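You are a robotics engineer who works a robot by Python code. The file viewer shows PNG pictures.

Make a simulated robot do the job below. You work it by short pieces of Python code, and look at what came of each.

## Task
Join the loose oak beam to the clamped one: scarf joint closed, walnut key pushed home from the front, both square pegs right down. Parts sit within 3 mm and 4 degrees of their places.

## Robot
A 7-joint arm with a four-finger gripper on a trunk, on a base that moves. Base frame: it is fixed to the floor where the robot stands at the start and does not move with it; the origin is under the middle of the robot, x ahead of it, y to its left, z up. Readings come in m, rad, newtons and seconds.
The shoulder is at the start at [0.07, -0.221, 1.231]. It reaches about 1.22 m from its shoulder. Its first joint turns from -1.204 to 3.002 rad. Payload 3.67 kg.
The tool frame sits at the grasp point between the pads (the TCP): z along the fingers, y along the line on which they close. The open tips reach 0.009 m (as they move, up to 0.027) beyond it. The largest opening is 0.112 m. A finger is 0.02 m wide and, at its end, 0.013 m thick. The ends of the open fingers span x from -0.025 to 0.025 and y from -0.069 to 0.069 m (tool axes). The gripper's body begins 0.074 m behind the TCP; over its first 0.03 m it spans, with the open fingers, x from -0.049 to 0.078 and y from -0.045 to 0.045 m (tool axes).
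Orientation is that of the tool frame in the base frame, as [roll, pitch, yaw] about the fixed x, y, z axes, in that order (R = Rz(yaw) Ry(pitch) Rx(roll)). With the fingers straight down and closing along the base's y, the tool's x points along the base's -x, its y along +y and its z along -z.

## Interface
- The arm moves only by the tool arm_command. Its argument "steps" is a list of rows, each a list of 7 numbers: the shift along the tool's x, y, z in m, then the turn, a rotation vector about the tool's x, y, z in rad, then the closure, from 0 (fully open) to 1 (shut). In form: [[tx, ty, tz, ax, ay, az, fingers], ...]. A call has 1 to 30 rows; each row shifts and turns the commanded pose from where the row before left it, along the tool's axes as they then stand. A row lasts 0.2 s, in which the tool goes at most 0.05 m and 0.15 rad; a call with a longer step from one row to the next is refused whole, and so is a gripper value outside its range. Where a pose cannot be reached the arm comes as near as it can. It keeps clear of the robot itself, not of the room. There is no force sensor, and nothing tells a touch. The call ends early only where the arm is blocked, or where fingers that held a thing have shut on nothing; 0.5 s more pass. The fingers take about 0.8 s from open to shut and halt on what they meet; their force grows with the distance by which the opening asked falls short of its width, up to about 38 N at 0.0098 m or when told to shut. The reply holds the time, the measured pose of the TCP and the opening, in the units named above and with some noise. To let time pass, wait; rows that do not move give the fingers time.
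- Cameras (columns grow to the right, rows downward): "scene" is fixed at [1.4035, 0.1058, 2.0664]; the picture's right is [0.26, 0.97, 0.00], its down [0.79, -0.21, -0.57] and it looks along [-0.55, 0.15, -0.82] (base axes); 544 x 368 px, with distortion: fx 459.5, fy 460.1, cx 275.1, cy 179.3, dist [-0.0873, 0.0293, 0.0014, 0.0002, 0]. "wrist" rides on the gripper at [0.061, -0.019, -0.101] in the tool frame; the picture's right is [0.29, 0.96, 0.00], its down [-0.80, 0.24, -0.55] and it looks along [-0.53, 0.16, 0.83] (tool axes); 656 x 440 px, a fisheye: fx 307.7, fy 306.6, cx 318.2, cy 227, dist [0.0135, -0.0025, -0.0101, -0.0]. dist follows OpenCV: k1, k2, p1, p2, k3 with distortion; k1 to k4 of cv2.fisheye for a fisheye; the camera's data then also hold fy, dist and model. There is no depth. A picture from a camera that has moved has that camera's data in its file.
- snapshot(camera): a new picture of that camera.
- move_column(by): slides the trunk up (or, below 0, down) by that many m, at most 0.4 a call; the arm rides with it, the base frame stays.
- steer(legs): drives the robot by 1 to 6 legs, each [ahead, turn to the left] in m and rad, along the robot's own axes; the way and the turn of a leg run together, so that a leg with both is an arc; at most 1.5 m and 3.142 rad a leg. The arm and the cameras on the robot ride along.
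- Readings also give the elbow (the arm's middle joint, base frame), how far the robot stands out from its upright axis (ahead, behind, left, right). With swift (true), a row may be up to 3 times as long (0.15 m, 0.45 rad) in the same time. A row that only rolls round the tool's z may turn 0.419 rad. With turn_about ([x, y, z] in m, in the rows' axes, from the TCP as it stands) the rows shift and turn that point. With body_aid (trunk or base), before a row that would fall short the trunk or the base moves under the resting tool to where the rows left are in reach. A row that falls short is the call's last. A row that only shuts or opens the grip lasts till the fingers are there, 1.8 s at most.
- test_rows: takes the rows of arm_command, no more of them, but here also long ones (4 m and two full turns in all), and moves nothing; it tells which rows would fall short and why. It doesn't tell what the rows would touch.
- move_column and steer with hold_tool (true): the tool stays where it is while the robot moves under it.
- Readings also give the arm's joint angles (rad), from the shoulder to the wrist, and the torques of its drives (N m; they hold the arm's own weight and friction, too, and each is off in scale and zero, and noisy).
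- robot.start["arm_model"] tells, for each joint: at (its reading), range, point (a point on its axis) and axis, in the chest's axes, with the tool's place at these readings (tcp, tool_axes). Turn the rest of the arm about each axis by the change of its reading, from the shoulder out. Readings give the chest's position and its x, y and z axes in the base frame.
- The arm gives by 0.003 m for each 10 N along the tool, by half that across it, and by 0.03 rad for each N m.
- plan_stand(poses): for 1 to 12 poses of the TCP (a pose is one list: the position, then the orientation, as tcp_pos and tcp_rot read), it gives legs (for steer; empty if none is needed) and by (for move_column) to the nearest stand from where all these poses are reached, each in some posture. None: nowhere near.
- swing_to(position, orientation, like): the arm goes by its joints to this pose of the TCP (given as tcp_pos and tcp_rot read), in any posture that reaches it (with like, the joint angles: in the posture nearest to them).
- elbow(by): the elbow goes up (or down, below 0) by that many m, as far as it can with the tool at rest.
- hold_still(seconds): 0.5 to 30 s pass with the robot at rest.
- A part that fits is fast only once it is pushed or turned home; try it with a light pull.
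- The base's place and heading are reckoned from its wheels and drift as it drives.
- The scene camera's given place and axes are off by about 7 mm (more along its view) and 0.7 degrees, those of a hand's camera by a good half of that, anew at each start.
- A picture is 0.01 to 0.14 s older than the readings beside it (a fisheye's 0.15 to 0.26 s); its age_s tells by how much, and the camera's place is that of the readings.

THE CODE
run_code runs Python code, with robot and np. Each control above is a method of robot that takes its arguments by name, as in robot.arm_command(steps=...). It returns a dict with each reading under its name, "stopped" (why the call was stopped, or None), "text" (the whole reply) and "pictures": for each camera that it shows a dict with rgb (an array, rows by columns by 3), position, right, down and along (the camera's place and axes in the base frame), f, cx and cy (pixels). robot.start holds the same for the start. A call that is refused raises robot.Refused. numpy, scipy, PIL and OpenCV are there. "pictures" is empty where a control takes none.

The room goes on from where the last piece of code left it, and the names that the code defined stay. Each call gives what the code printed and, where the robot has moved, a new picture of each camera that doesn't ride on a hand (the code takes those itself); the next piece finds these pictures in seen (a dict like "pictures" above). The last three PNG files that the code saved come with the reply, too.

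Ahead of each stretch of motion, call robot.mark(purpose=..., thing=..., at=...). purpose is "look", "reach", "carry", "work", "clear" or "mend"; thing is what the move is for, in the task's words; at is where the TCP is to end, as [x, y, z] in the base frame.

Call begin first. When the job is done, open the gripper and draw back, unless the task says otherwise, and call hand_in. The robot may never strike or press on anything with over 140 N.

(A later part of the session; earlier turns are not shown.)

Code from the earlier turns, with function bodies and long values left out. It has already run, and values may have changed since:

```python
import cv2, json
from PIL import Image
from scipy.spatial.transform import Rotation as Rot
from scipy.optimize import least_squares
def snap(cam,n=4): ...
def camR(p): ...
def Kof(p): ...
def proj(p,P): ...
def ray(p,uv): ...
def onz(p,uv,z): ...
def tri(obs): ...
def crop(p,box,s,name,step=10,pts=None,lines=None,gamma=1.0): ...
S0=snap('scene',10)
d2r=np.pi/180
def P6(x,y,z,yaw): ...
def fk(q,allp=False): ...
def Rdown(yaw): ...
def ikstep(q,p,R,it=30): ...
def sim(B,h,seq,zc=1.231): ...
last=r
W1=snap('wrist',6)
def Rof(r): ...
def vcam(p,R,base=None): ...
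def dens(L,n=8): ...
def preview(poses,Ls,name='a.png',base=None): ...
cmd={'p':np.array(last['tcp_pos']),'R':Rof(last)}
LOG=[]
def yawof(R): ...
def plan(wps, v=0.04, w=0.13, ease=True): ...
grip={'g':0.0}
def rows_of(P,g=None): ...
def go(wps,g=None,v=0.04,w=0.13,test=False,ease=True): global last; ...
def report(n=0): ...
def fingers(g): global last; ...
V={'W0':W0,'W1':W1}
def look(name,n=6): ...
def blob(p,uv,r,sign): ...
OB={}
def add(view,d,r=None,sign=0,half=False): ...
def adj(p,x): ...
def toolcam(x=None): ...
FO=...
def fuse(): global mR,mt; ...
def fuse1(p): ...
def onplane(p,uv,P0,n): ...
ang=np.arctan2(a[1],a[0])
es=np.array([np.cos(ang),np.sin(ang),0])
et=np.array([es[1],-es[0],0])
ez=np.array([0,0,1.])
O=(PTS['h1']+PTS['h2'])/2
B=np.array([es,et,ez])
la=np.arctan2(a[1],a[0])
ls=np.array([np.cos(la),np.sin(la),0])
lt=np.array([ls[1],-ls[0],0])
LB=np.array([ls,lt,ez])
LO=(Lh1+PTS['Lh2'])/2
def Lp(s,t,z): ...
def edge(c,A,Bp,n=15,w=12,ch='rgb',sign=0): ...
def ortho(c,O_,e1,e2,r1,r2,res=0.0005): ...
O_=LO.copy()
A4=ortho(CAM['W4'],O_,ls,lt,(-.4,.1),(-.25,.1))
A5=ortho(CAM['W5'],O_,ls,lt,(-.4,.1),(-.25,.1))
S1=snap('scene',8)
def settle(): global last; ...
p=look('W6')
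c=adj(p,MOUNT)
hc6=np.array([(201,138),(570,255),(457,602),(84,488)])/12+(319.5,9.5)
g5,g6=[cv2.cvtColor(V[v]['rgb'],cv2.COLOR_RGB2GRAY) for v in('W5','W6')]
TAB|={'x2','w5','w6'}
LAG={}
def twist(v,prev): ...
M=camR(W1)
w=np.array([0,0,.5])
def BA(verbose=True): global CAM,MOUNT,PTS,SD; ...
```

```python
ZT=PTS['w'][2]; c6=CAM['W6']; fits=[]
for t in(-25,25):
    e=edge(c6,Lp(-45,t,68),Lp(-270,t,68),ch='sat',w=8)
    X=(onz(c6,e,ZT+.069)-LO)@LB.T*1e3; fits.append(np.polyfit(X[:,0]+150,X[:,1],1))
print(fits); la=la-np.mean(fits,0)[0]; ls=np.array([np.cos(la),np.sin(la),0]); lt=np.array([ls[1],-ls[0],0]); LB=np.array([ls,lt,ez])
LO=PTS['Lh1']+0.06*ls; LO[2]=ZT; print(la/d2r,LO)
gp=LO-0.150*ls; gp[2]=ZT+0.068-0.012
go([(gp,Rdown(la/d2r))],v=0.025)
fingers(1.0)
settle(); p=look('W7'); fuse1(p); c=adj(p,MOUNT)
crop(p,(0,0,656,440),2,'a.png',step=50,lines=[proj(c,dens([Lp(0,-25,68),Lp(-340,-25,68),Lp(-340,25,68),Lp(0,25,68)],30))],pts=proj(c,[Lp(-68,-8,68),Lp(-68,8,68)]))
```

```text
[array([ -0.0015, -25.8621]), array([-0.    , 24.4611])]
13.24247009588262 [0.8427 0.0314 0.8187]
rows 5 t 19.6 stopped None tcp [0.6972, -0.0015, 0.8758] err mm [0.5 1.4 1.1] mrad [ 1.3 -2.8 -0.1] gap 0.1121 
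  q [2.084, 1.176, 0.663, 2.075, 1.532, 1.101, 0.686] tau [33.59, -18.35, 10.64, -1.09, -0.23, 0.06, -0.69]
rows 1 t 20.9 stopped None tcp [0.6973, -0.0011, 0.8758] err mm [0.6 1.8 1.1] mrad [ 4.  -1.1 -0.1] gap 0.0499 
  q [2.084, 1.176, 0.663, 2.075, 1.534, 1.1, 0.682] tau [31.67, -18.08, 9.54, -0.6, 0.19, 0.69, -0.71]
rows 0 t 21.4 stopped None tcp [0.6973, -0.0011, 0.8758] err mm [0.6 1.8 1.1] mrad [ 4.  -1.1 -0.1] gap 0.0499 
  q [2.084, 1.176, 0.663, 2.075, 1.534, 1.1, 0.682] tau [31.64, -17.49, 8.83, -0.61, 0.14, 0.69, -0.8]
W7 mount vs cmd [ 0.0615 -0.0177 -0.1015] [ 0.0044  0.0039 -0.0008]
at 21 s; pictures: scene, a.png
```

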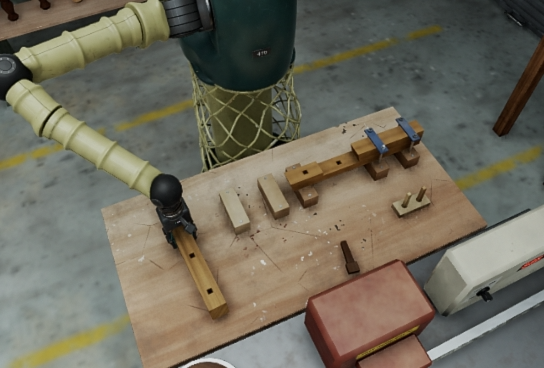

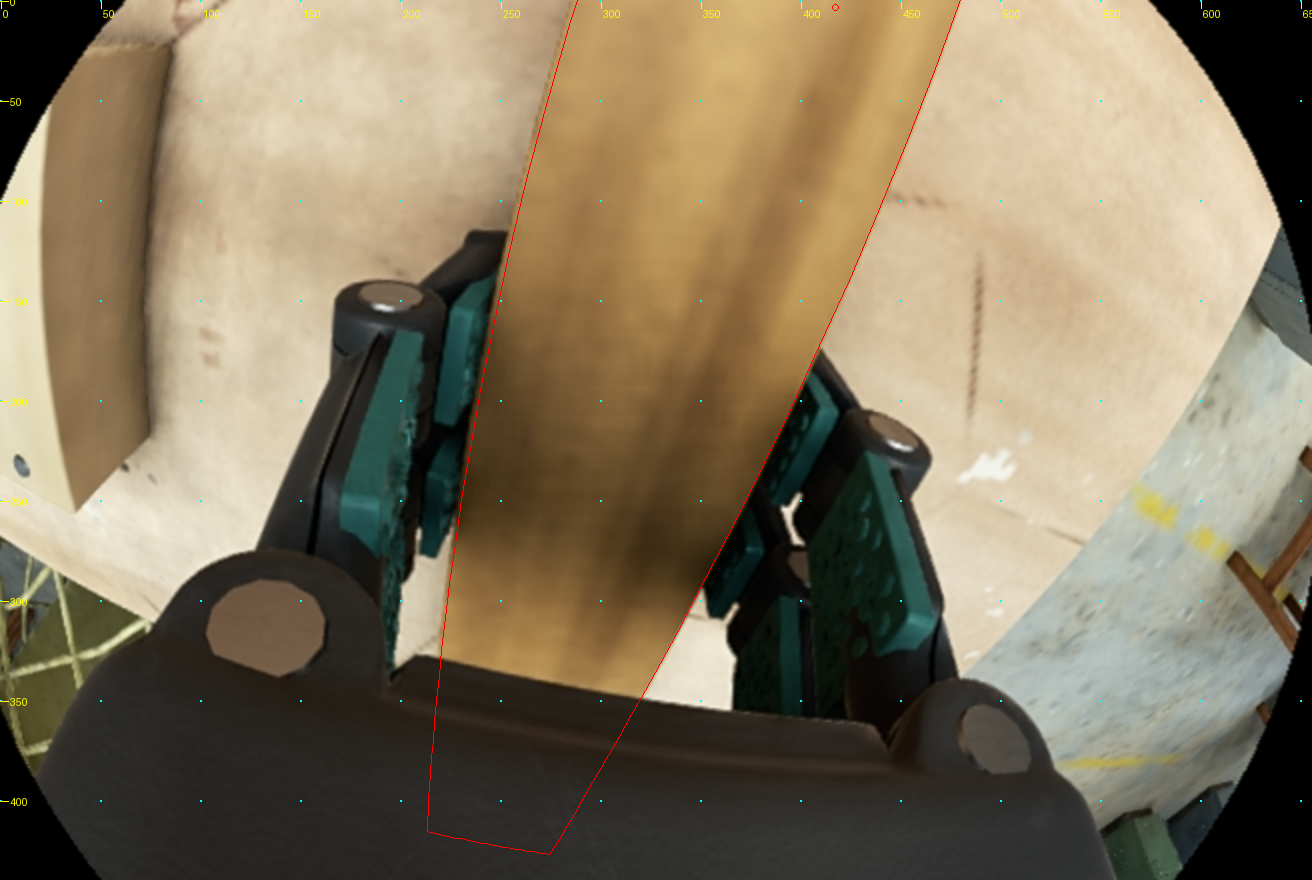

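```python
def inhand(p):
    ct=toolcam(); ct['rgb']=p['rgb']; E=[]
    for y in(-.025,.025):
        E.append(np.vstack([edge(ct,np.array([.078,y,-.012]),np.array([.042,y,-.012]),n=10,w=8,ch='sat'),edge(ct,np.array([-.035,y,-.012]),np.array([-.06,y,-.012]),n=6,w=5,ch='sat')]))
    def res(x):
        r=[]
        for e,y in zip(E,(-.025,.025)):
            X=onplane(ct,e,np.array([0,0,x[2]]),np.array([-x[3],0,1.])); r.append((X[:,1]-y-x[0]-x[1]*X[:,0])*1e3)
        return np.concatenate(r)
    s=least_squares(res,[0,0,-.012,0],loss='soft_l1',f_scale=.1); print('y0,yaw,ztop,pitch',s.x,'rms',s.fun.std()); return s.x
ih=inhand(V['W7'])
def match(va,vb,P,half=.02,res=.0004,srch=.006):
    # pixel in view vb of the level patch round P as seen in view va
    A=ortho(va,P,es,et,(-half,half),(-half,half),res).astype(np.float32).mean(2); Bm=ortho(vb,P,es,et,(-half-srch,half+srch),(-half-srch,half+srch),res).astype(np.float32).mean(2)
    hp=lambda I:cv2.GaussianBlur(I,(0,0),1.2)-cv2.GaussianBlur(I,(0,0),10)
    m=cv2.matchTemplate(hp(Bm),hp(A),cv2.TM_CCOEFF_NORMED); j,i=np.unravel_index(m[1:-1,1:-1].argmax(),m[1:-1,1:-1].shape); i+=1;j+=1
    sub=lambda a,b,c:(a-c)/(2*(a-2*b+c))
    d=((i+sub(*m[j,i-1:i+2]))*res-srch)*es+((j+sub(*m[j-1:j+2,i]))*res-srch)*et
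    return proj(vb,P+d)[0],d,m[j,i]
for nm,uv,vv in(('w7',(495,233),'W4'),('r8',(104,173),'W4'),('x3',(460,101),'W6'),('x4',(488,160),'W6')):
    P=onz(c,uv,ZT)[0]; u,d,m=match(c,CAM[vv],P,half=.012); print(nm,u,LB@d*1e3,m)
print(proj(c,PTS['b1n']),blob(V['W7'],(10.5,232.5),7,-1))
crop(V['W7'],(350,0,470,40),8,'a.png',pts=proj(c,[Lp(-68,-8,68),Lp(-68,8,68)]))
S2=snap('scene',8)
for uv in((191.7,254.9),(209.4,290.6)): print(blob(S0,uv,5,-1),blob(S2,uv,5,-1))
```

```text
y0,yaw,ztop,pitch [-0.0002 -0.0002 -0.0126  0.0005] rms 0.052641943278453736
w7 [387.6292 310.9026] [-0.261   0.8207  0.    ] 0.9428162
r8 [269.3568 169.8958] [-0.2442  0.3559  0.    ] 0.96887255
x3 [408.4298 110.2237] [-0.7624  0.5941  0.    ] 0.6754271
x4 [433.2853 151.7289] [-0.7769  0.3696  0.    ] 0.9920551
[[  9.9884 233.8828]] (np.float64(10.11183250096043), np.float64(232.52515046740945))
(np.float64(191.77636169601442), np.float64(255.03107170709686)) (np.float64(191.5652702449972), np.float64(255.0598466429774))
(np.float64(209.5311986863711), np.float64(290.6912972085386)) (np.float64(209.45111482720176), np.float64(290.69258639910817))
at 21 s; pictures: a.png
```

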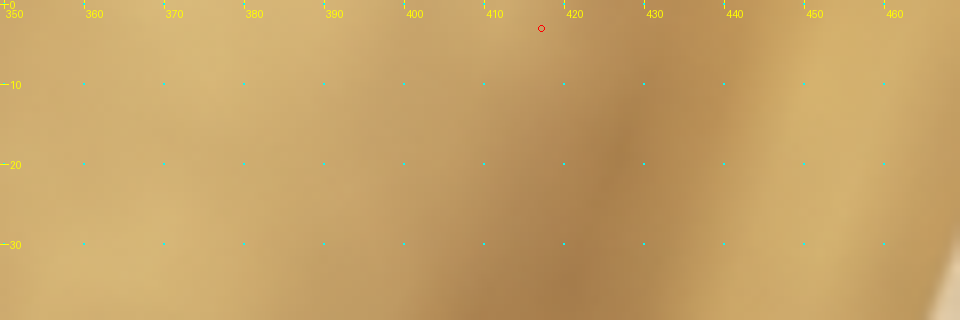

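```python
def fixframe():
    global ang,es,et,O,B,ZT
    ZT=PTS['w'][2]
    nom={'h1':(-60,0),'h2':(60,0),'tipN':(-121.2,-25),'tipF':(-121.2,25),'shN':(110,-25),'shF':(110,25),'endN':(360,-25),'endF':(360,25),'b1n':(-300,-58),'b1f':(-300,58),'b2n':(-170,-58),'b2f':(-170,58),'b3n':(-70,-58),'b3f':(-70,58),'b4n':(190,-58),'b5n':(310,-58)}
    def res(x):
        e1=np.array([np.cos(x[2]),np.sin(x[2])]);e2=np.array([e1[1],-e1[0]])
        return np.concatenate([(x[:2]+(e1*s+e2*t)/1e3*x[3]-PTS[k][:2])*1e3 for k,(s,t) in nom.items()])
    s=least_squares(res,[.6,.46,1.72,1],loss='soft_l1',f_scale=.3); ang=s.x[2]; es=np.array([np.cos(ang),np.sin(ang),0]); et=np.array([es[1],-es[0],0]); O=np.r_[s.x[:2],ZT]; B=np.array([es,et,ez])
    print('O',O,'ang',ang/d2r,'scale',s.x[3],'rms',s.fun.std())
fixframe()
def Fp(s,t,z): return O+(s*es+t*et+z*ez)/1e3
def Fc(P): return ((np.array(P)-O)@B.T*1e3).round(2)
YF=ang/d2r; zg=(cmd['p'][2]-ZT)*1e3; print(zg)
robot.mark(purpose='carry',thing='loose oak beam',at=Fp(-150,0,zg+50).tolist())
g0=cmd['p'].copy(); hov=Fp(-165,0,zg+50+52)
wps=[(g0+[0,0.003,.055],Rdown(la/d2r+1)),(g0*0.6+hov*.4+[0.01,0,.075],Rdown(la/d2r+36)),(hov,Rdown(YF))]
go(wps,v=.03,w=.1,test=True)
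go(wps,v=.03,w=.1); settle(); p=look('W8'); fuse1(p); c=adj(p,MOUNT); inhand(p)
crop(p,(0,0,656,440),2,'a.png',step=50,pts=proj(c,[PTS[k] for k in PTS if k[0]!='L']))
S3=snap('scene',10); crop(S3,(200,100,400,240),7,'b.png',gamma=.8)
```

```text
O [0.6014 0.4649 0.8187] ang 98.48227633546519 scale 0.9983983645939281 rms 0.4396122841620952
55.999999999999936
19 every row is in reach
rows 19 t 22.7 stopped stopped in row 5: the held thing left the tool; the commanded pose is now the measured one tcp [0.6928, 0.0351, 0.9681] err mm [  67.  -266.6   -8.6] mrad [   -2.4    -4.3 -1297.8] gap 0.0 
  q [2.203, 1.159, 0.73, 2.14, 1.639, 1.236, 0.539] tau [32.26, -19.59, 10.42, -2.55, -0.09, 0.15, -0.67]
rows 0 t 23.2 stopped None tcp [0.6909, 0.034, 0.9675] err mm [  65.1 -267.7   -9.2] mrad [   -2.3    -1.9 -1297.8] gap 0.0 
  q [2.203, 1.161, 0.73, 2.14, 1.642, 1.236, 0.538] tau [32.94, -20.94, 10.9, -2.13, -0.26, 0.12, -0.63]
W8 mount vs cmd [-0.2408  0.0784 -0.0901] [-0.0022 -0.0009  1.2977]
y0,yaw,ztop,pitch [ 0.0005 -0.0098 -0.0122 -0.0308] rms 0.9430869552985252
at 23 s; pictures: scene, a.png, b.png
```

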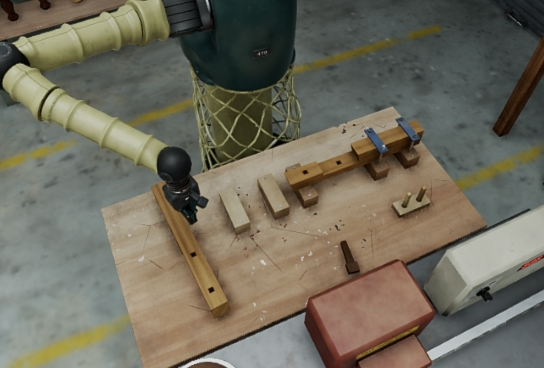

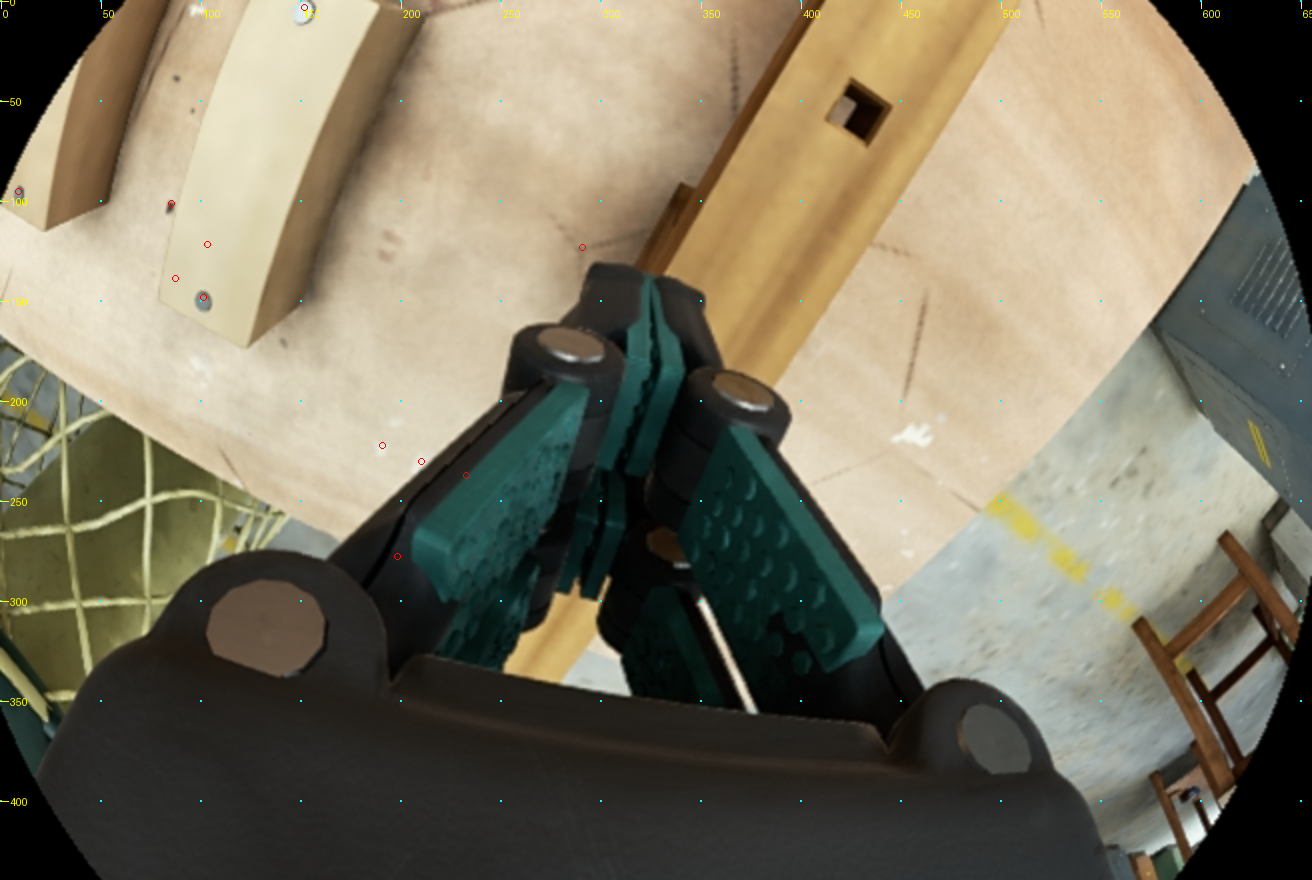

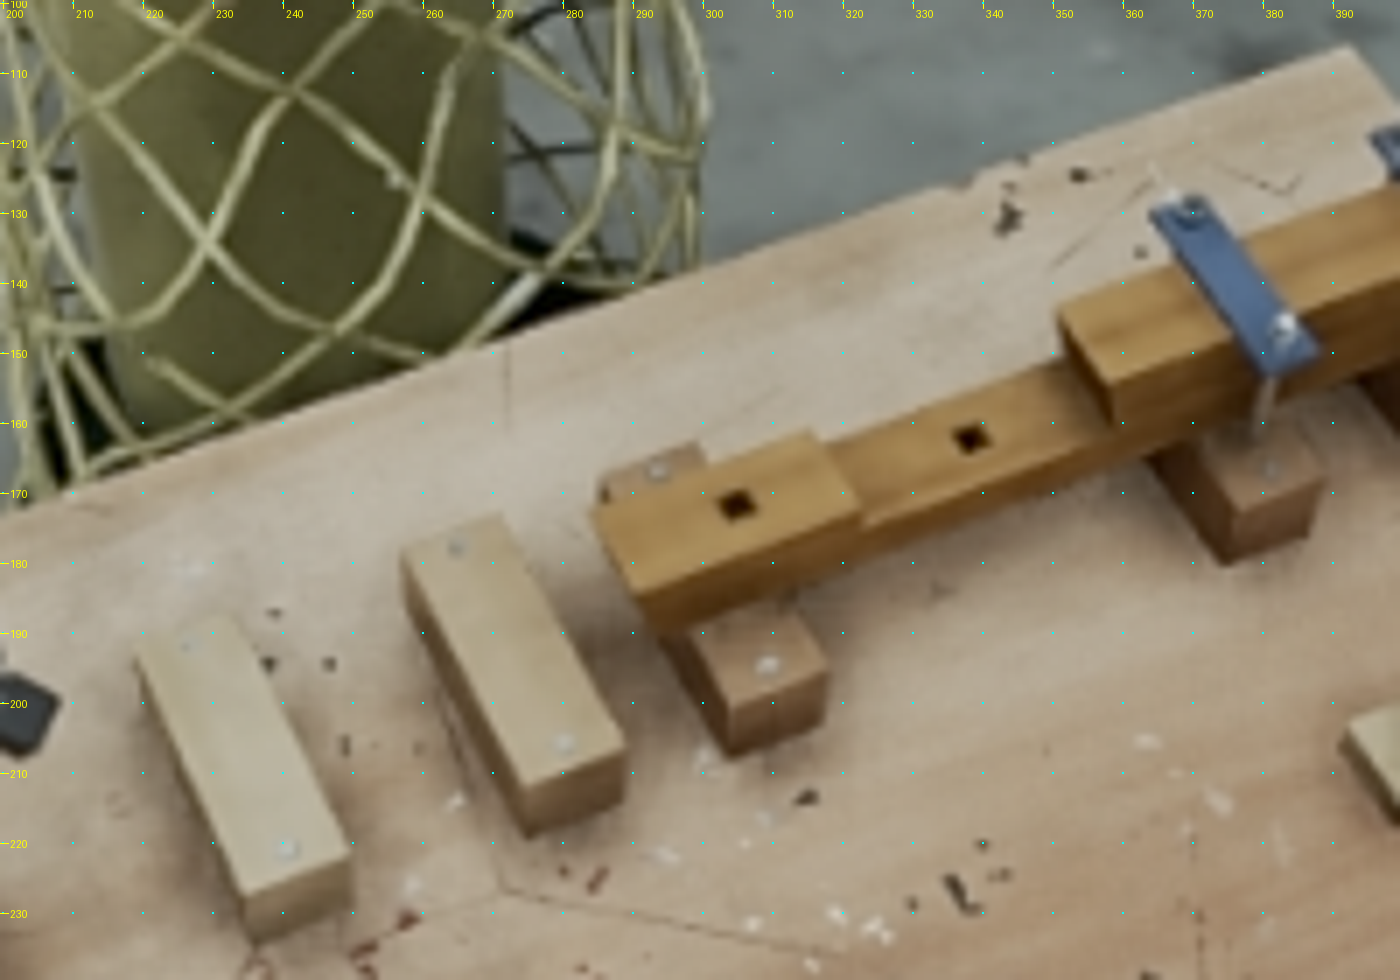

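```python
print(LOG[-2][2]['text'])
cmd['p']=np.array(last['tcp_pos']);cmd['R']=Rof(last)
ct=toolcam()
print('pad upper',onplane(ct,[(108,153),(505,259),(474,299)][:1],np.array([0,-.056,0]),np.array([0,1.,0])),onplane(ct,[(505,259),(474,299)],np.array([0,.056,0]),np.array([0,1.,0])))
Ls=[proj(ct,dens([(.025,y,.024),(.025,y,-.014),(.005,y,-.014),(.005,y,.024)])) for y in(-.025,.025)]
crop(V['W7'],(150,100,480,350),4,'a.png',gamma=.6,step=20,lines=Ls)
crop(V['W8'],(390,20,470,90),12,'b.png',step=5)
crop(V['W8'],(240,120,400,320),6,'c.png',gamma=.6,lines=[proj(ct,dens([(.025,0,.027),(.025,0,-.011),(.005,0,-.011)]))])
for uv in((193,254),(210.5,289.5)): print((onz(CAM['S0'],blob(S3,uv,5,-1),ZT+.069)-LO)@LB.T*1e3)
```

```text
t: 22.7
tcp_pos: [0.6928, 0.0351, 0.9681]
tcp_rot: [3.137, 0.0, 0.421]
finger_gap: 0.0
joint angles: [2.203, 1.159, 0.73, 2.14, 1.639, 1.236, 0.539]
joint torques: [32.26, -19.59, 10.42, -2.55, -0.09, 0.15, -0.67]
elbow: [0.4031, -0.3192, 1.3452]
joints allow a turn about the tool's z of: [2.443, -3.491]
trunk travel left (down, up): [-0.679, 0.161]
robot x, y, heading: [0.0665, 0.3424, 0.093]
stands out: [0.672, 0.28, 0.3, 0.783]
chest position: [0.0662, 0.344, 1.2307]
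chest axes: [[0.9955, 0.0945, -0.0001], [-0.0945, 0.9955, -0.0005], [0.0001, 0.0005, 1.0]]
stopped in row 5: the held thing left the tool; the commanded pose is now the measured one
pad upper [[ 0.027  -0.056  -0.0381]] [[ 0.0249  0.056  -0.0367]
 [ 0.0071  0.056  -0.0364]]
[[-61.1082  -4.3894  69.    ]]
[[59.3199 -5.6969 69.    ]]
at 23 s; pictures: a.png, b.png, c.png
```

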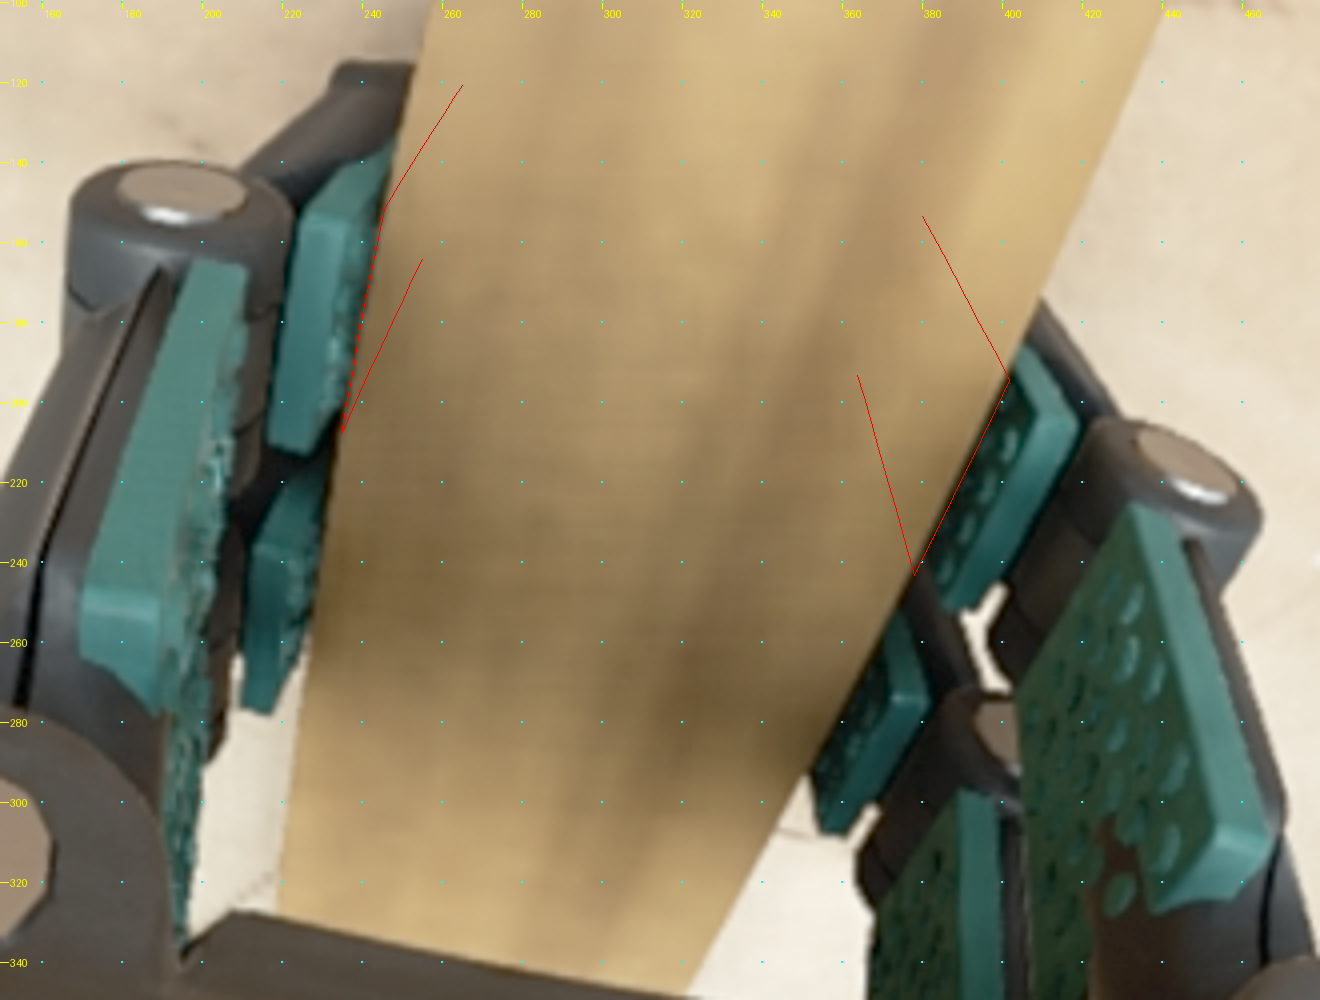

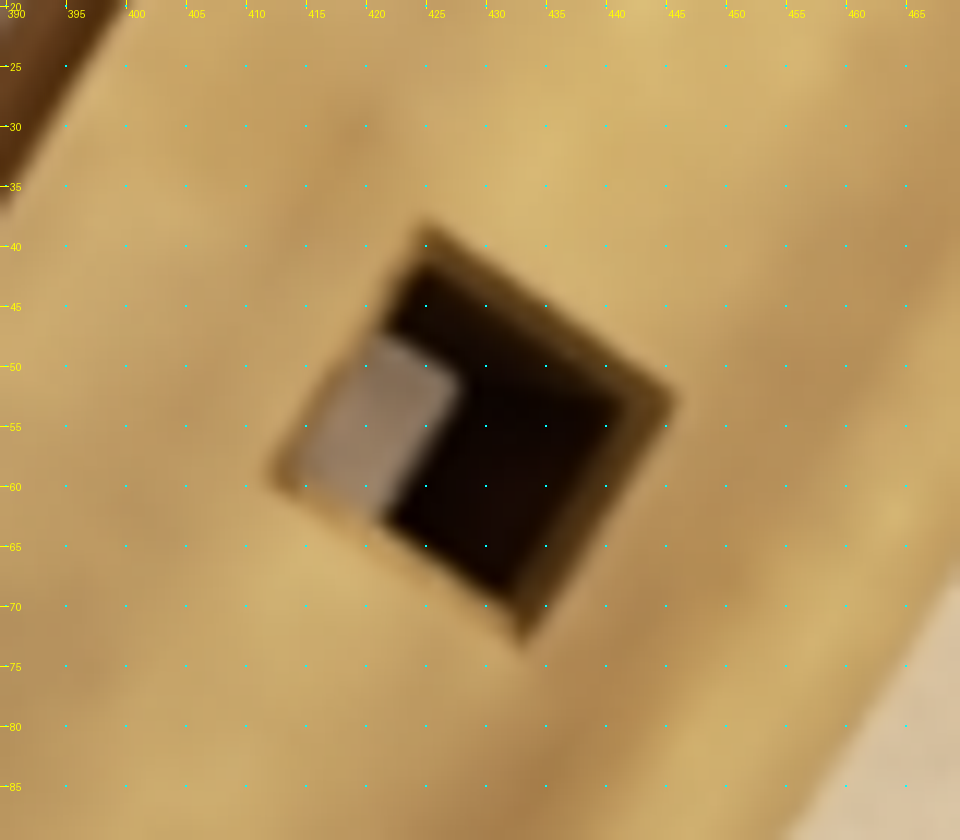

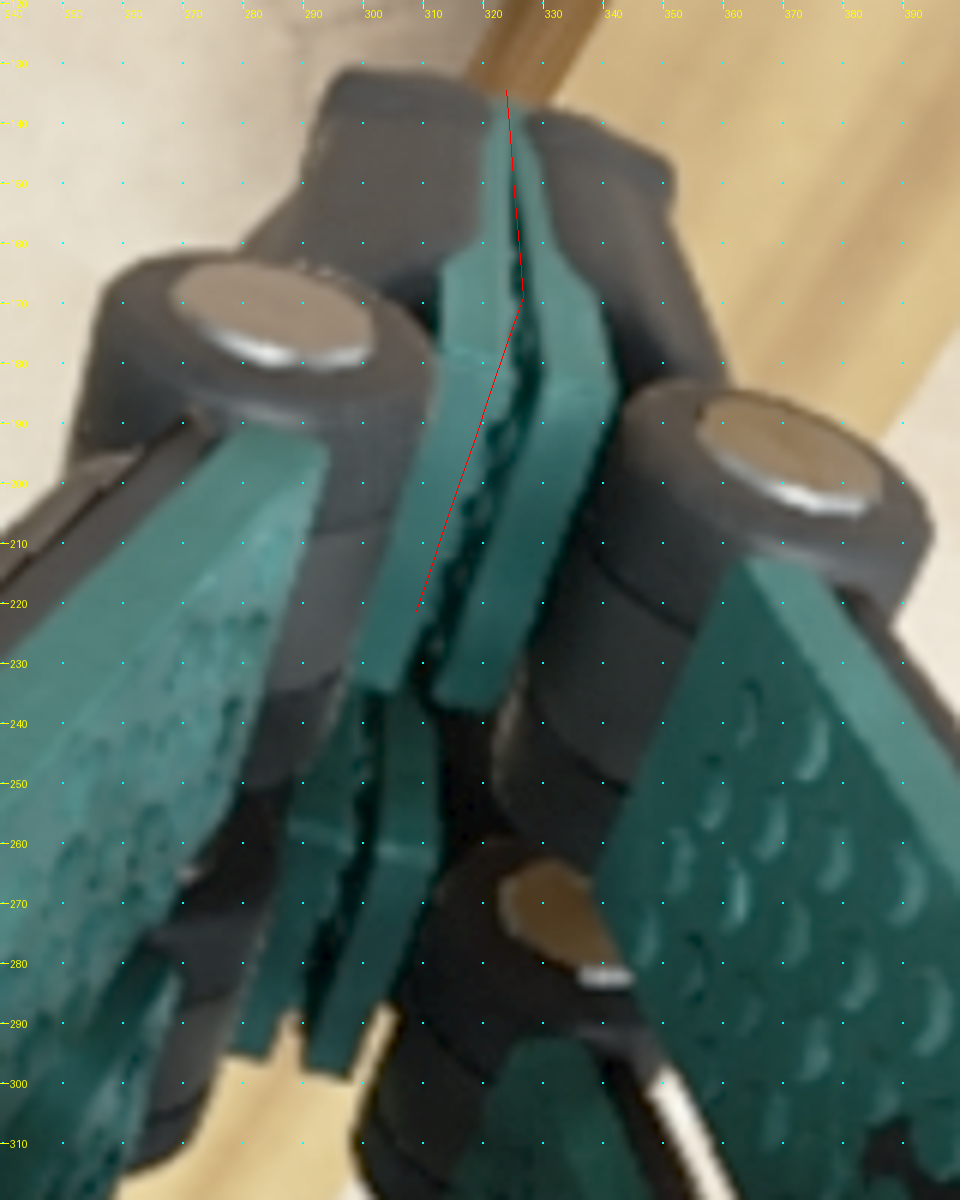

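```python
def pnp(p,obs,sp=.0005,sr=.0014):
    c0=adj(p,MOUNT); X=np.array([o[0] for o in obs]); U=np.array([o[1] for o in obs])
    s=least_squares(lambda x:np.r_[x[:3]/sp,x[3:]/sr,((proj(adj(c0,x),X)-U)/.5).ravel()],np.zeros(6),loss='soft_l1',f_scale=2,x_scale=.001)
    c=adj(c0,s.x); print('pnp',s.x,'res',(proj(c,X)-U).round(1).tolist()); return c
p=V['W8']; c8=pnp(p,[(PTS['b1n'],(101.2,150)),(PTS['b2n'],(9,96)),(PTS['x1'],(290,124.2)),(PTS['d2'],(85,103))])
hc8=np.array([(424,214),(683,398),(523,655),(263,477)])/12+(389.5,19.5)
H=onz(c8,hc8,ZT+.0685); print((H-LO)@LB.T*1e3)
la+=0.0109; ls=np.array([np.cos(la),np.sin(la),0]); lt=np.array([ls[1],-ls[0],0]); LB=np.array([ls,lt,ez]); LO=H.mean(0)+.06*ls; LO[2]=ZT
def go(wps,g=None,v=0.04,w=0.13,test=False,ease=True):
    global last
    P=plan(wps,v,w,ease); rows=rows_of(P,g)
    if test: print(len(rows),robot.test_rows(steps=rows[:30])['text']); return
    for i in range(0,len(rows),30):
        last=robot.arm_command(steps=rows[i:i+30])
        if last['stopped']: break
    if g is not None: grip['g']=g
    cmd['p'],cmd['R']=P[-1]
    report(len(rows))
    if last['stopped']:
        cmd['p']=np.array(last['tcp_pos']);cmd['R']=Rof(last); raise RuntimeError(last['stopped'])
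    return last
robot.mark(purpose='mend',thing='loose oak beam',at=Lp(-149,0,47).tolist())
go([(Lp(-143,0,68+42),Rdown(la/d2r))],g=0.0,v=.015,w=.06); settle()
p=look('W9'); fuse1(p); c=adj(p,MOUNT)
crop(p,(0,0,656,440),2,'a.png',step=50,lines=[proj(c,dens([Lp(0,-25,68),Lp(-340,-25,68),Lp(-340,25,68),Lp(0,25,68)],30))],pts=proj(c,[Lp(s,t,68) for s in(-68,-52) for t in(-8,8)]))
for t in(-25,25):
    e=edge(c,Lp(-60,t,68),Lp(-250,t,68),ch='sat',w=8)
    X=(onz(c,e,ZT+.0685)-LO)@LB.T*1e3; print(np.polyfit(X[:,0]+150,X[:,1],1))
crop(p,(320,0,410,60),12,'b.png',step=5,pts=proj(c,[Lp(s,t,68) for s in(-68,-52) for t in(-8,8)]))
```

```text
pnp [ 0.0002 -0.0006 -0.0004  0.0013 -0.0001  0.0008] res [[-0.2, -0.3], [-0.2, 0.3], [0.3, 0.1], [0.0, -0.7]]
[[-53.9359 -11.6555  68.5   ]
 [-53.9668   4.1717  68.5   ]
 [-69.8221   4.2707  68.5   ]
 [-69.7018 -11.5479  68.5   ]]
rows 6 t 24.9 stopped None tcp [0.7012, 0.0013, 0.9278] err mm [ 0.1  0.3 -0.9] mrad [3.5 0.9 4. ] gap 0.1116 
  q [2.164, 1.19, 0.689, 2.091, 1.599, 1.187, 0.648] tau [32.24, -21.32, 11.42, -1.9, -0.3, 0.02, -0.67]
rows 0 t 25.4 stopped None tcp [0.7013, 0.0014, 0.9278] err mm [ 0.2  0.4 -0.9] mrad [1.5 0.4 6. ] gap 0.1116 
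  q [2.164, 1.19, 0.689, 2.091, 1.599, 1.187, 0.648] tau [33.38, -20.75, 11.68, -1.87, -0.21, 0.06, -0.68]
W9 mount vs cmd [ 0.0617 -0.0172 -0.0994] [ 0.0033  0.0046 -0.0053]
[  0.0047 -26.1019]
[ 0.0053 24.362 ]
at 25 s; pictures: scene, a.png, b.png
```

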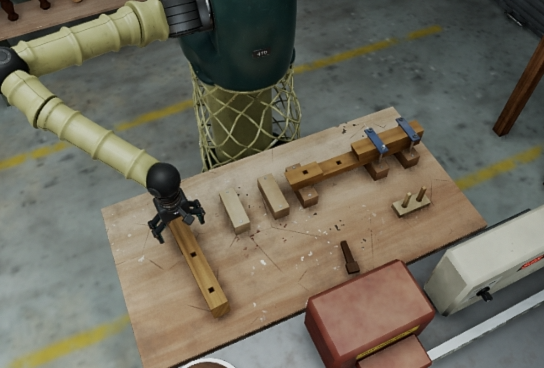

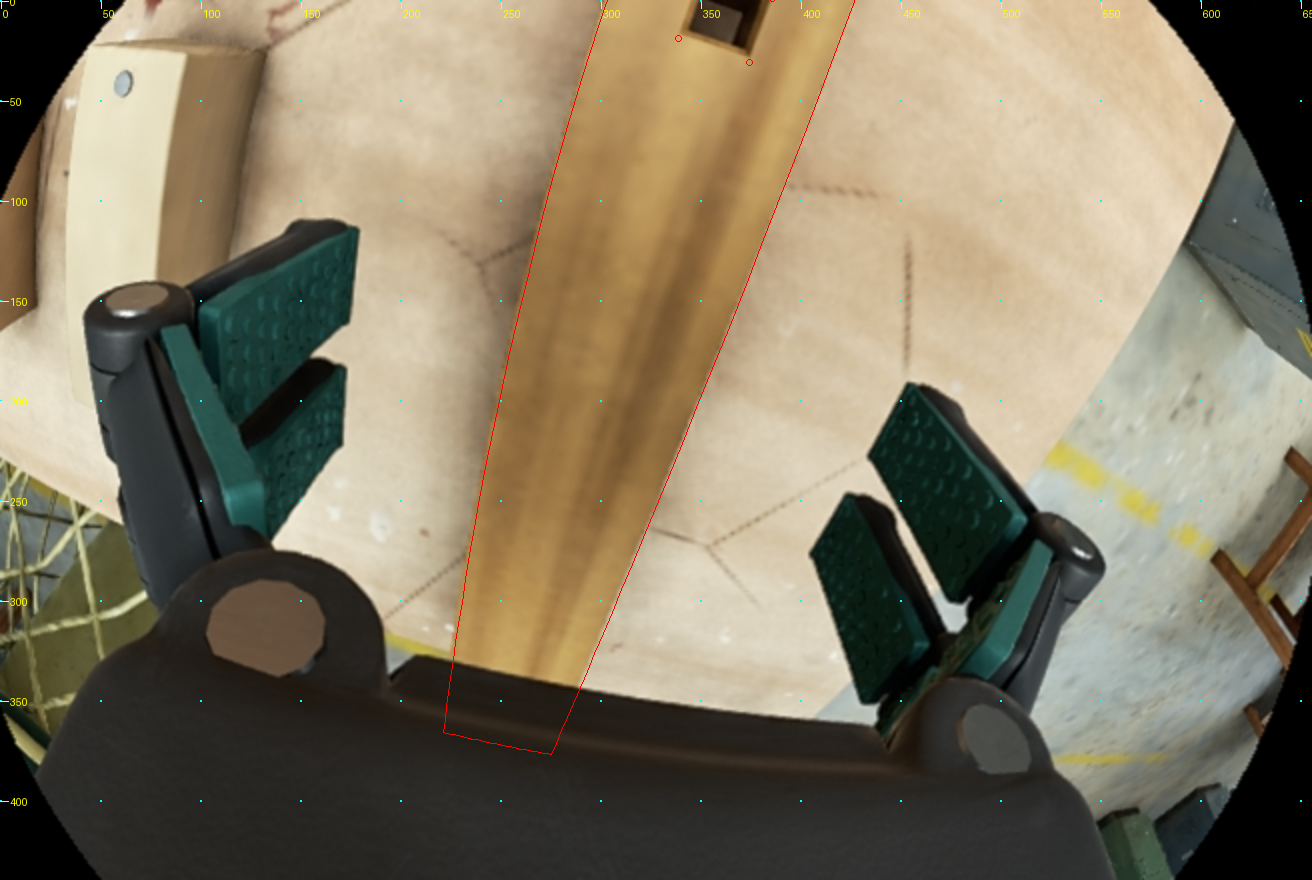

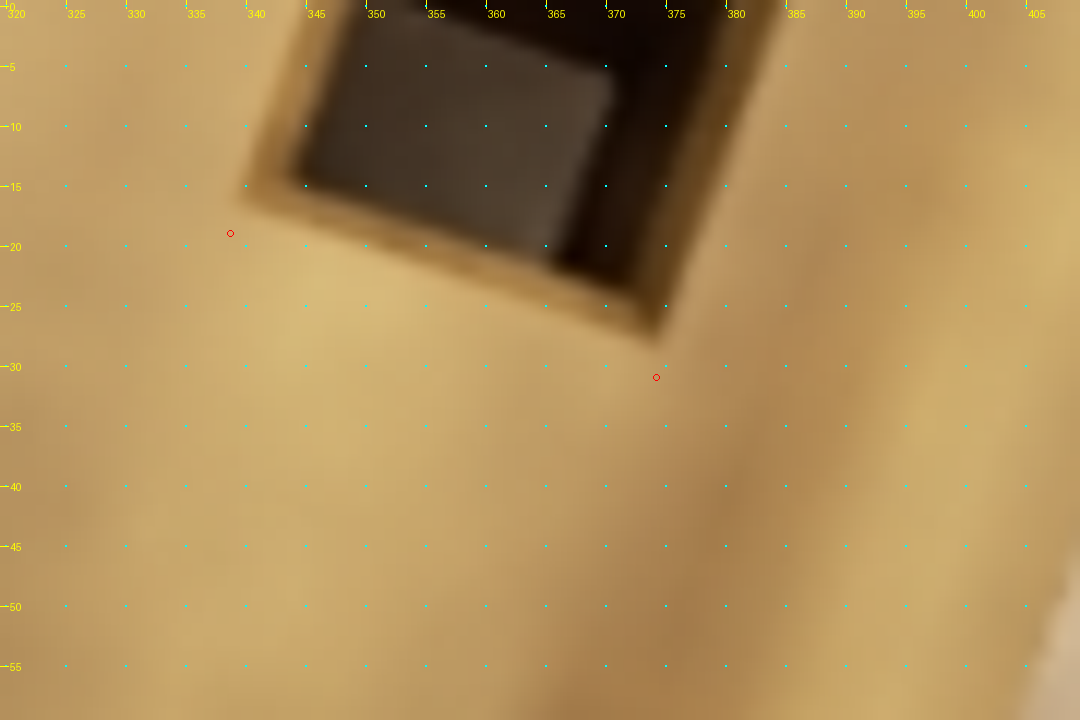

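```python
LO=LO+0.0006*ls
go([(Lp(-149,-0.3,47),Rdown(la/d2r-0.4))],v=0.025)
fingers(1.0); p=look('W10'); fuse1(p); inhand(p); print(last['text'])
go([(cmd['p']+[0,0,.012],cmd['R'])],v=.005); settle()
p=look('W11'); fuse1(p)
Image.fromarray(np.dstack([V['W10']['rgb'][...,1],p['rgb'][...,1],p['rgb'][...,1]])).resize((1312,880),Image.BICUBIC).save('b.png')
S4=snap('scene',8)
for uv in((193,254),(210.5,289.5)): print(blob(S3,uv,5,-1),blob(S4,(uv[0]-.5,uv[1]-1.5),6,-1))
```

```text
rows 5 t 26.7 stopped None tcp [0.6964, 0.0011, 0.8648] err mm [ 0.6  1.2 -0.9] mrad [1.3 1.3 3. ] gap 0.1116 
  q [2.07, 1.159, 0.653, 2.07, 1.531, 1.08, 0.686] tau [34.43, -18.61, 10.76, -0.74, -0.23, 0.01, -0.62]
rows 1 t 28.1 stopped None tcp [0.6965, 0.0013, 0.8651] err mm [ 0.7  1.4 -0.6] mrad [  2.  -10.8   3. ] gap 0.05 
  q [2.072, 1.162, 0.651, 2.073, 1.518, 1.077, 0.691] tau [33.66, -18.08, 9.87, -1.84, -0.84, 0.37, -0.51]
W10 mount vs cmd [ 0.0613 -0.0189 -0.0995] [ 0.001   0.0068 -0.003 ]
y0,yaw,ztop,pitch [-0.001   0.0021 -0.0156 -0.0095] rms 0.9038963099488193
t: 28.1
tcp_pos: [0.6965, 0.0013, 0.8651]
tcp_rot: [3.141, -0.011, 0.238]
finger_gap: 0.05
joint angles: [2.072, 1.162, 0.651, 2.073, 1.518, 1.077, 0.691]
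joint torques: [33.66, -18.08, 9.87, -1.84, -0.84, 0.37, -0.51]
elbow: [0.4104, -0.3175, 1.3138]
joints allow a turn about the tool's z of: [2.269, -3.665]
trunk travel left (down, up): [-0.679, 0.161]
robot x, y, heading: [0.0665, 0.3424, 0.093]
stands out: [0.68, 0.28, 0.3, 0.786]
chest position: [0.0653, 0.3423, 1.2299]
chest axes: [[0.9955, 0.0948, 0.0], [-0.0948, 0.9955, 0.0007], [0.0001, -0.0007, 1.0]]
rows 5 t 30.3 stopped None tcp [0.6968, -0.0014, 0.8767] err mm [ 1.  -1.3 -1. ] mrad [-2.1 -2.6  2. ] gap 0.05 
  q [2.094, 1.168, 0.651, 2.08, 1.532, 1.101, 0.688] tau [39.41, -19.37, 14.45, -0.82, -0.2, 0.03, -0.61]
rows 0 t 30.8 stopped None tcp [0.6969, -0.0013, 0.8766] err mm [ 1.1 -1.2 -1.1] mrad [-2.1 -2.6  2. ] gap 0.05 
  q [2.094, 1.168, 0.651, 2.08, 1.532, 1.101, 0.688] tau [38.19, -19.18, 14.14, -1.03, -0.25, 0.11, -0.64]
W11 mount vs cmd [ 0.0615 -0.0164 -0.0992] [-0.0029  0.0024 -0.0023]
(np.float64(192.8528385126291), np.float64(254.04729238376888)) (np.float64(191.6191489361702), np.float64(252.63250339520144))
(np.float64(210.80639658848614), np.float64(289.455579246624)) (np.float64(209.5425737580903), np.float64(288.2732901852008))
at 31 s; pictures: scene, b.png
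```

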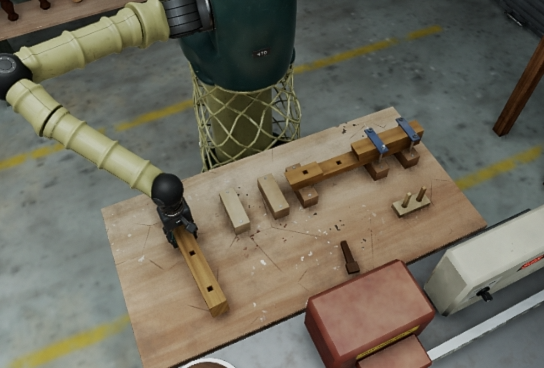

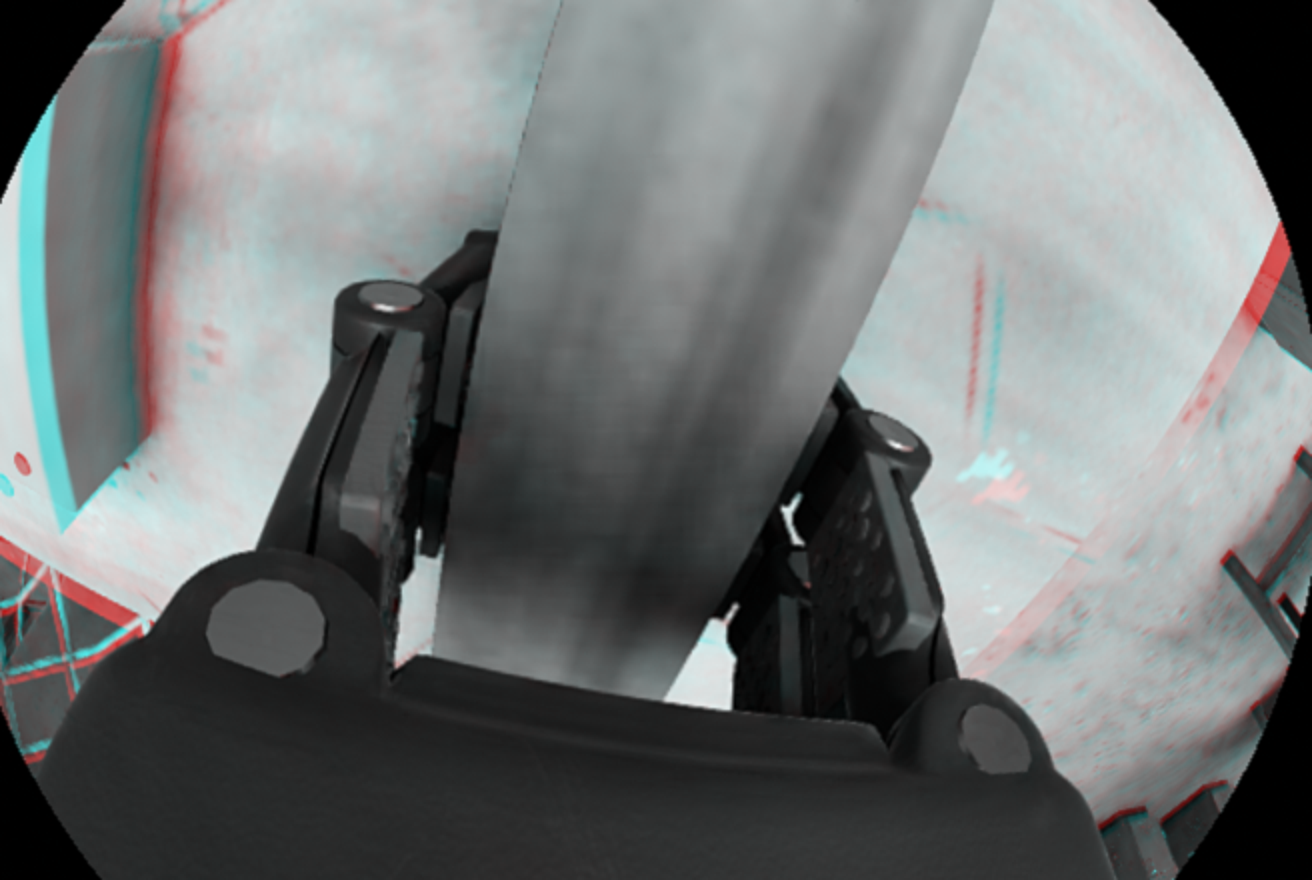

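```python
def inhand(p,z=-.0215):
    ct=toolcam(); ct['rgb']=p['rgb']; E=[]
    for y in(-.025,.025):
        E.append(np.vstack([edge(ct,np.array([.075,y,z]),np.array([.042,y,z]),n=10,w=6,ch='sat'),edge(ct,np.array([-.028,y,z]),np.array([-.045,y,z]),n=6,w=4,ch='sat')]))
    def res(x):
        r=[]
        for e,y in zip(E,(-.025,.025)):
            X=onplane(ct,e,np.array([0,0,x[2]]),np.array([-x[3],0,1.])); r.append((X[:,1]-y-x[0]-x[1]*X[:,0])*1e3)
        return np.concatenate(r)
    s=least_squares(res,[0,0,z,0],loss='soft_l1',f_scale=.1); print('y0,yaw,ztop,pitch',s.x,'rms',s.fun.std()); return s.x
inhand(V['W10']);ih=inhand(V['W11'])
# add table patches to tie W9, W10, W11 to the map
def tie(name,ref,uv,views,z=None,half=.012):
    P=onz(CAM[ref],uv,ZT if z is None else z)[0]; OB[(ref,name)]=np.array(uv,float)
    if z is None: TAB.add(name)
    for v in views:
        cc=CAM[v] if v in CAM else adj(V[v],MOUNT); u,d,m=match(CAM[ref],cc,P,half=half)
        print(name,v,(B@d*1e3)[:2].round(1),round(float(m),2),end=' | ')
        if m>0.8: OB[(v,name)]=u
    print()
c7=adj(V['W7'],MOUNT)
tie('w7','W4',(387.6,310.9),['W7','W8','W10','W11'])
tie('r8','W4',(269.4,169.9),['W7','W8','W10','W11'])
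tie('x4','W6',(434.5,182),['W7','W8','W9','W10','W11'],half=.015)
tie('x5','W6',(346,271),['W9'],half=.015)
tie('r9','W6',OB[('W6','r9')],['W9'],half=.008); tie('x1','W6',OB[('W6','x1')],['W8','W9'],half=.008)
add('W9',{'b1f':(60.8,41.3)}); add('W8',{'b1n':(101.2,150),'b2n':(9,96),'Lh1a':hc8[2],'Lh1b':hc8[3]}); add('W9',{'Lh1a':(374.5,28.7),'Lh1b':(339,16.6)}); add('W7',{'b1n':(10.1,232.5)}); add('W11',{'b1n':(11,232)},7,-1)
BA(False); fixframe(); print((np.array([PTS['Lh1a'],PTS['Lh1b']])-LO)@LB.T*1e3)
def toolpose(c):
    ct=toolcam(); R=camR(c)@camR(ct).T; return c['position']-R@ct['position'],R
for v in('W10','W11'):
    pp,RR=toolpose(CAM[v]); print(v,(pp-LO)@LB.T*1e3,LB@Rot.from_matrix(RR@Rdown(la/d2r).T).as_rotvec())
```

```text
y0,yaw,ztop,pitch [-0.      0.0005 -0.0224  0.0038] rms 0.044428382377696723
y0,yaw,ztop,pitch [ 0.      0.0006 -0.0224  0.0038] rms 0.054034845068920374
w7 W7 [0.7 0.1] 0.94 | w7 W8 [-0.3 -2.5] 0.94 | w7 W10 [2.3 0. ] 0.94 | w7 W11 [-0.1 -0.1] 0.94 | 
r8 W7 [0.4 0.2] 0.92 | r8 W8 [-0.1 -2.3] 0.92 | r8 W10 [-0.1  0.7] 0.92 | r8 W11 [-1.2  0.3] 0.92 | 
x4 W7 [0.8 1.5] 0.93 | x4 W8 [-0.5 -1.5] 0.99 | x4 W9 [3.6 5.9] 0.65 | x4 W10 [1.9 1.3] 0.88 | x4 W11 [-0.5  0.9] 0.94 | 
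x5 W9 [0.1 0.5] 0.97 | 
r9 W9 [-0.1  0.5] 0.93 | 
x1 W8 [ 0.5 -1.9] 0.39 | x1 W9 [0.1 0.4] 0.91 | 
mount [0.0039 0.002  0.003  0.0038 0.0046 0.0027] sd [0.0003 0.0004 0.001  0.0016 0.0019 0.0013] cost 55.422026089633874 fing [-0.0001 -0.      0.0002 -0.    ]
S0 [-0.0042  0.0004  0.0075  0.0068 -0.0034  0.0106  0.005 ] rms 0.25 []
W0 [ 0.0005 -0.0007 -0.0003  0.0012 -0.0004  0.002   0.005 ] rms 0.24 []
W1 [-0.0001 -0.     -0.0006  0.0004 -0.0005 -0.0001  0.0002] rms 0.17 []
W10 [ 0.0003  0.0006 -0.0003 -0.0009  0.0008  0.0002  0.005 ] rms 0.17 []
W11 [-0.0005  0.0001 -0.0001 -0.     -0.0014 -0.0005  0.005 ] rms 0.10 []
W2 [ 0.0005 -0.0002  0.0003  0.0014  0.0007  0.0004  0.0159] rms 0.15 []
W3 [ 0.0006 -0.0003  0.0003 -0.0006  0.0008  0.0002  0.0096] rms 0.12 []
W4 [-0.0005 -0.0002  0.0017 -0.0005  0.0004  0.0004 -0.0005] rms 0.25 [('w6', array([-0.1, -1.1]))]
W5 [ 0.0007 -0.0001 -0.0002 -0.0021  0.0019 -0.0005  0.0275] rms 0.13 []
W6 [-0.0002 -0.0002 -0.0002  0.0004 -0.0014  0.      0.005 ] rms 0.17 []
W7 [ 0.0001  0.0004  0.0004 -0.0006  0.0001  0.0003  0.005 ] rms 0.17 []
W8 [ 0.0004 -0.0009 -0.0002  0.0024  0.0011 -0.0003  0.005 ] rms 0.14 []
W9 [-0.0001  0.0001  0.0001 -0.0001 -0.0001 -0.0001  0.005 ] rms 0.06 []
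O [0.6013 0.4649 0.8182] ang 98.49650509142857 scale 0.9983027555037601 rms 0.4402713138360262
[[-68.0307   7.2237  68.9185]
 [-67.9884  -8.6886  69.48  ]]
W10 [-148.1624   -0.6359   46.7567] [-0.001   0.0081 -0.0038]
W11 [-148.4649    0.9135   58.0224] [-0.0016  0.0016 -0.0052]
at 31 s; pictures: none, as the robot has not moved
```

```python
SG=-148.3; ZG=118-22.4
RB=Rot.from_rotvec(0.0055*et).as_matrix()@Rdown(ang/d2r)
robot.mark(purpose='carry',thing='loose oak beam',at=Fp(SG,0,ZG).tolist())
g0=cmd['p'].copy(); hov=Fp(SG-15,0,ZG+50); y0=yawof(cmd['R'])
m1=g0*.92+hov*.08; m1[2]=g0[2]+.045
m2=g0*.62+hov*.38+[.01,0,0]; m2[2]=hov[2]
wps=[(m1,Rdown(y0+7)),(m2,Rdown(y0+36)),(hov,RB)]
go(wps,v=.022,w=.075,test=True)
go(wps,v=.022,w=.075); settle(); p=look('W12'); fuse1(p); c=adj(p,MOUNT); inhand(p)
crop(p,(0,0,656,440),2,'a.png',step=50,pts=proj(c,[PTS[k] for k in PTS if k[0]!='L']))
S5=snap('scene',10); crop(S5,(200,100,400,240),7,'b.png',gamma=.8)
```

```text
23 every row is in reach
rows 23 t 35.9 stopped None tcp [0.6249, 0.3033, 0.9634] err mm [-0.6 -0.1 -0.4] mrad [-3.9 -4.2 -4.1] gap 0.05 
  q [2.03, 0.653, 0.942, 2.243, 1.662, 1.091, -0.168] tau [47.97, -7.7, 12.64, -3.1, -0.28, 0.01, -0.62]
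rows 0 t 36.4 stopped None tcp [0.6246, 0.3036, 0.9632] err mm [-0.9  0.2 -0.6] mrad [-3.9 -4.2 -4.1] gap 0.05 
  q [2.03, 0.653, 0.942, 2.243, 1.662, 1.091, -0.166] tau [49.15, -6.86, 12.47, -3.0, -0.25, 0.03, -0.66]
W12 mount vs cmd [ 0.0596 -0.0195 -0.0991] [-0.0041 -0.0047  0.0027]
y0,yaw,ztop,pitch [ 0.0001 -0.0018 -0.0223  0.0022] rms 0.09040741623847647
at 36 s; pictures: scene, a.png, b.png
```

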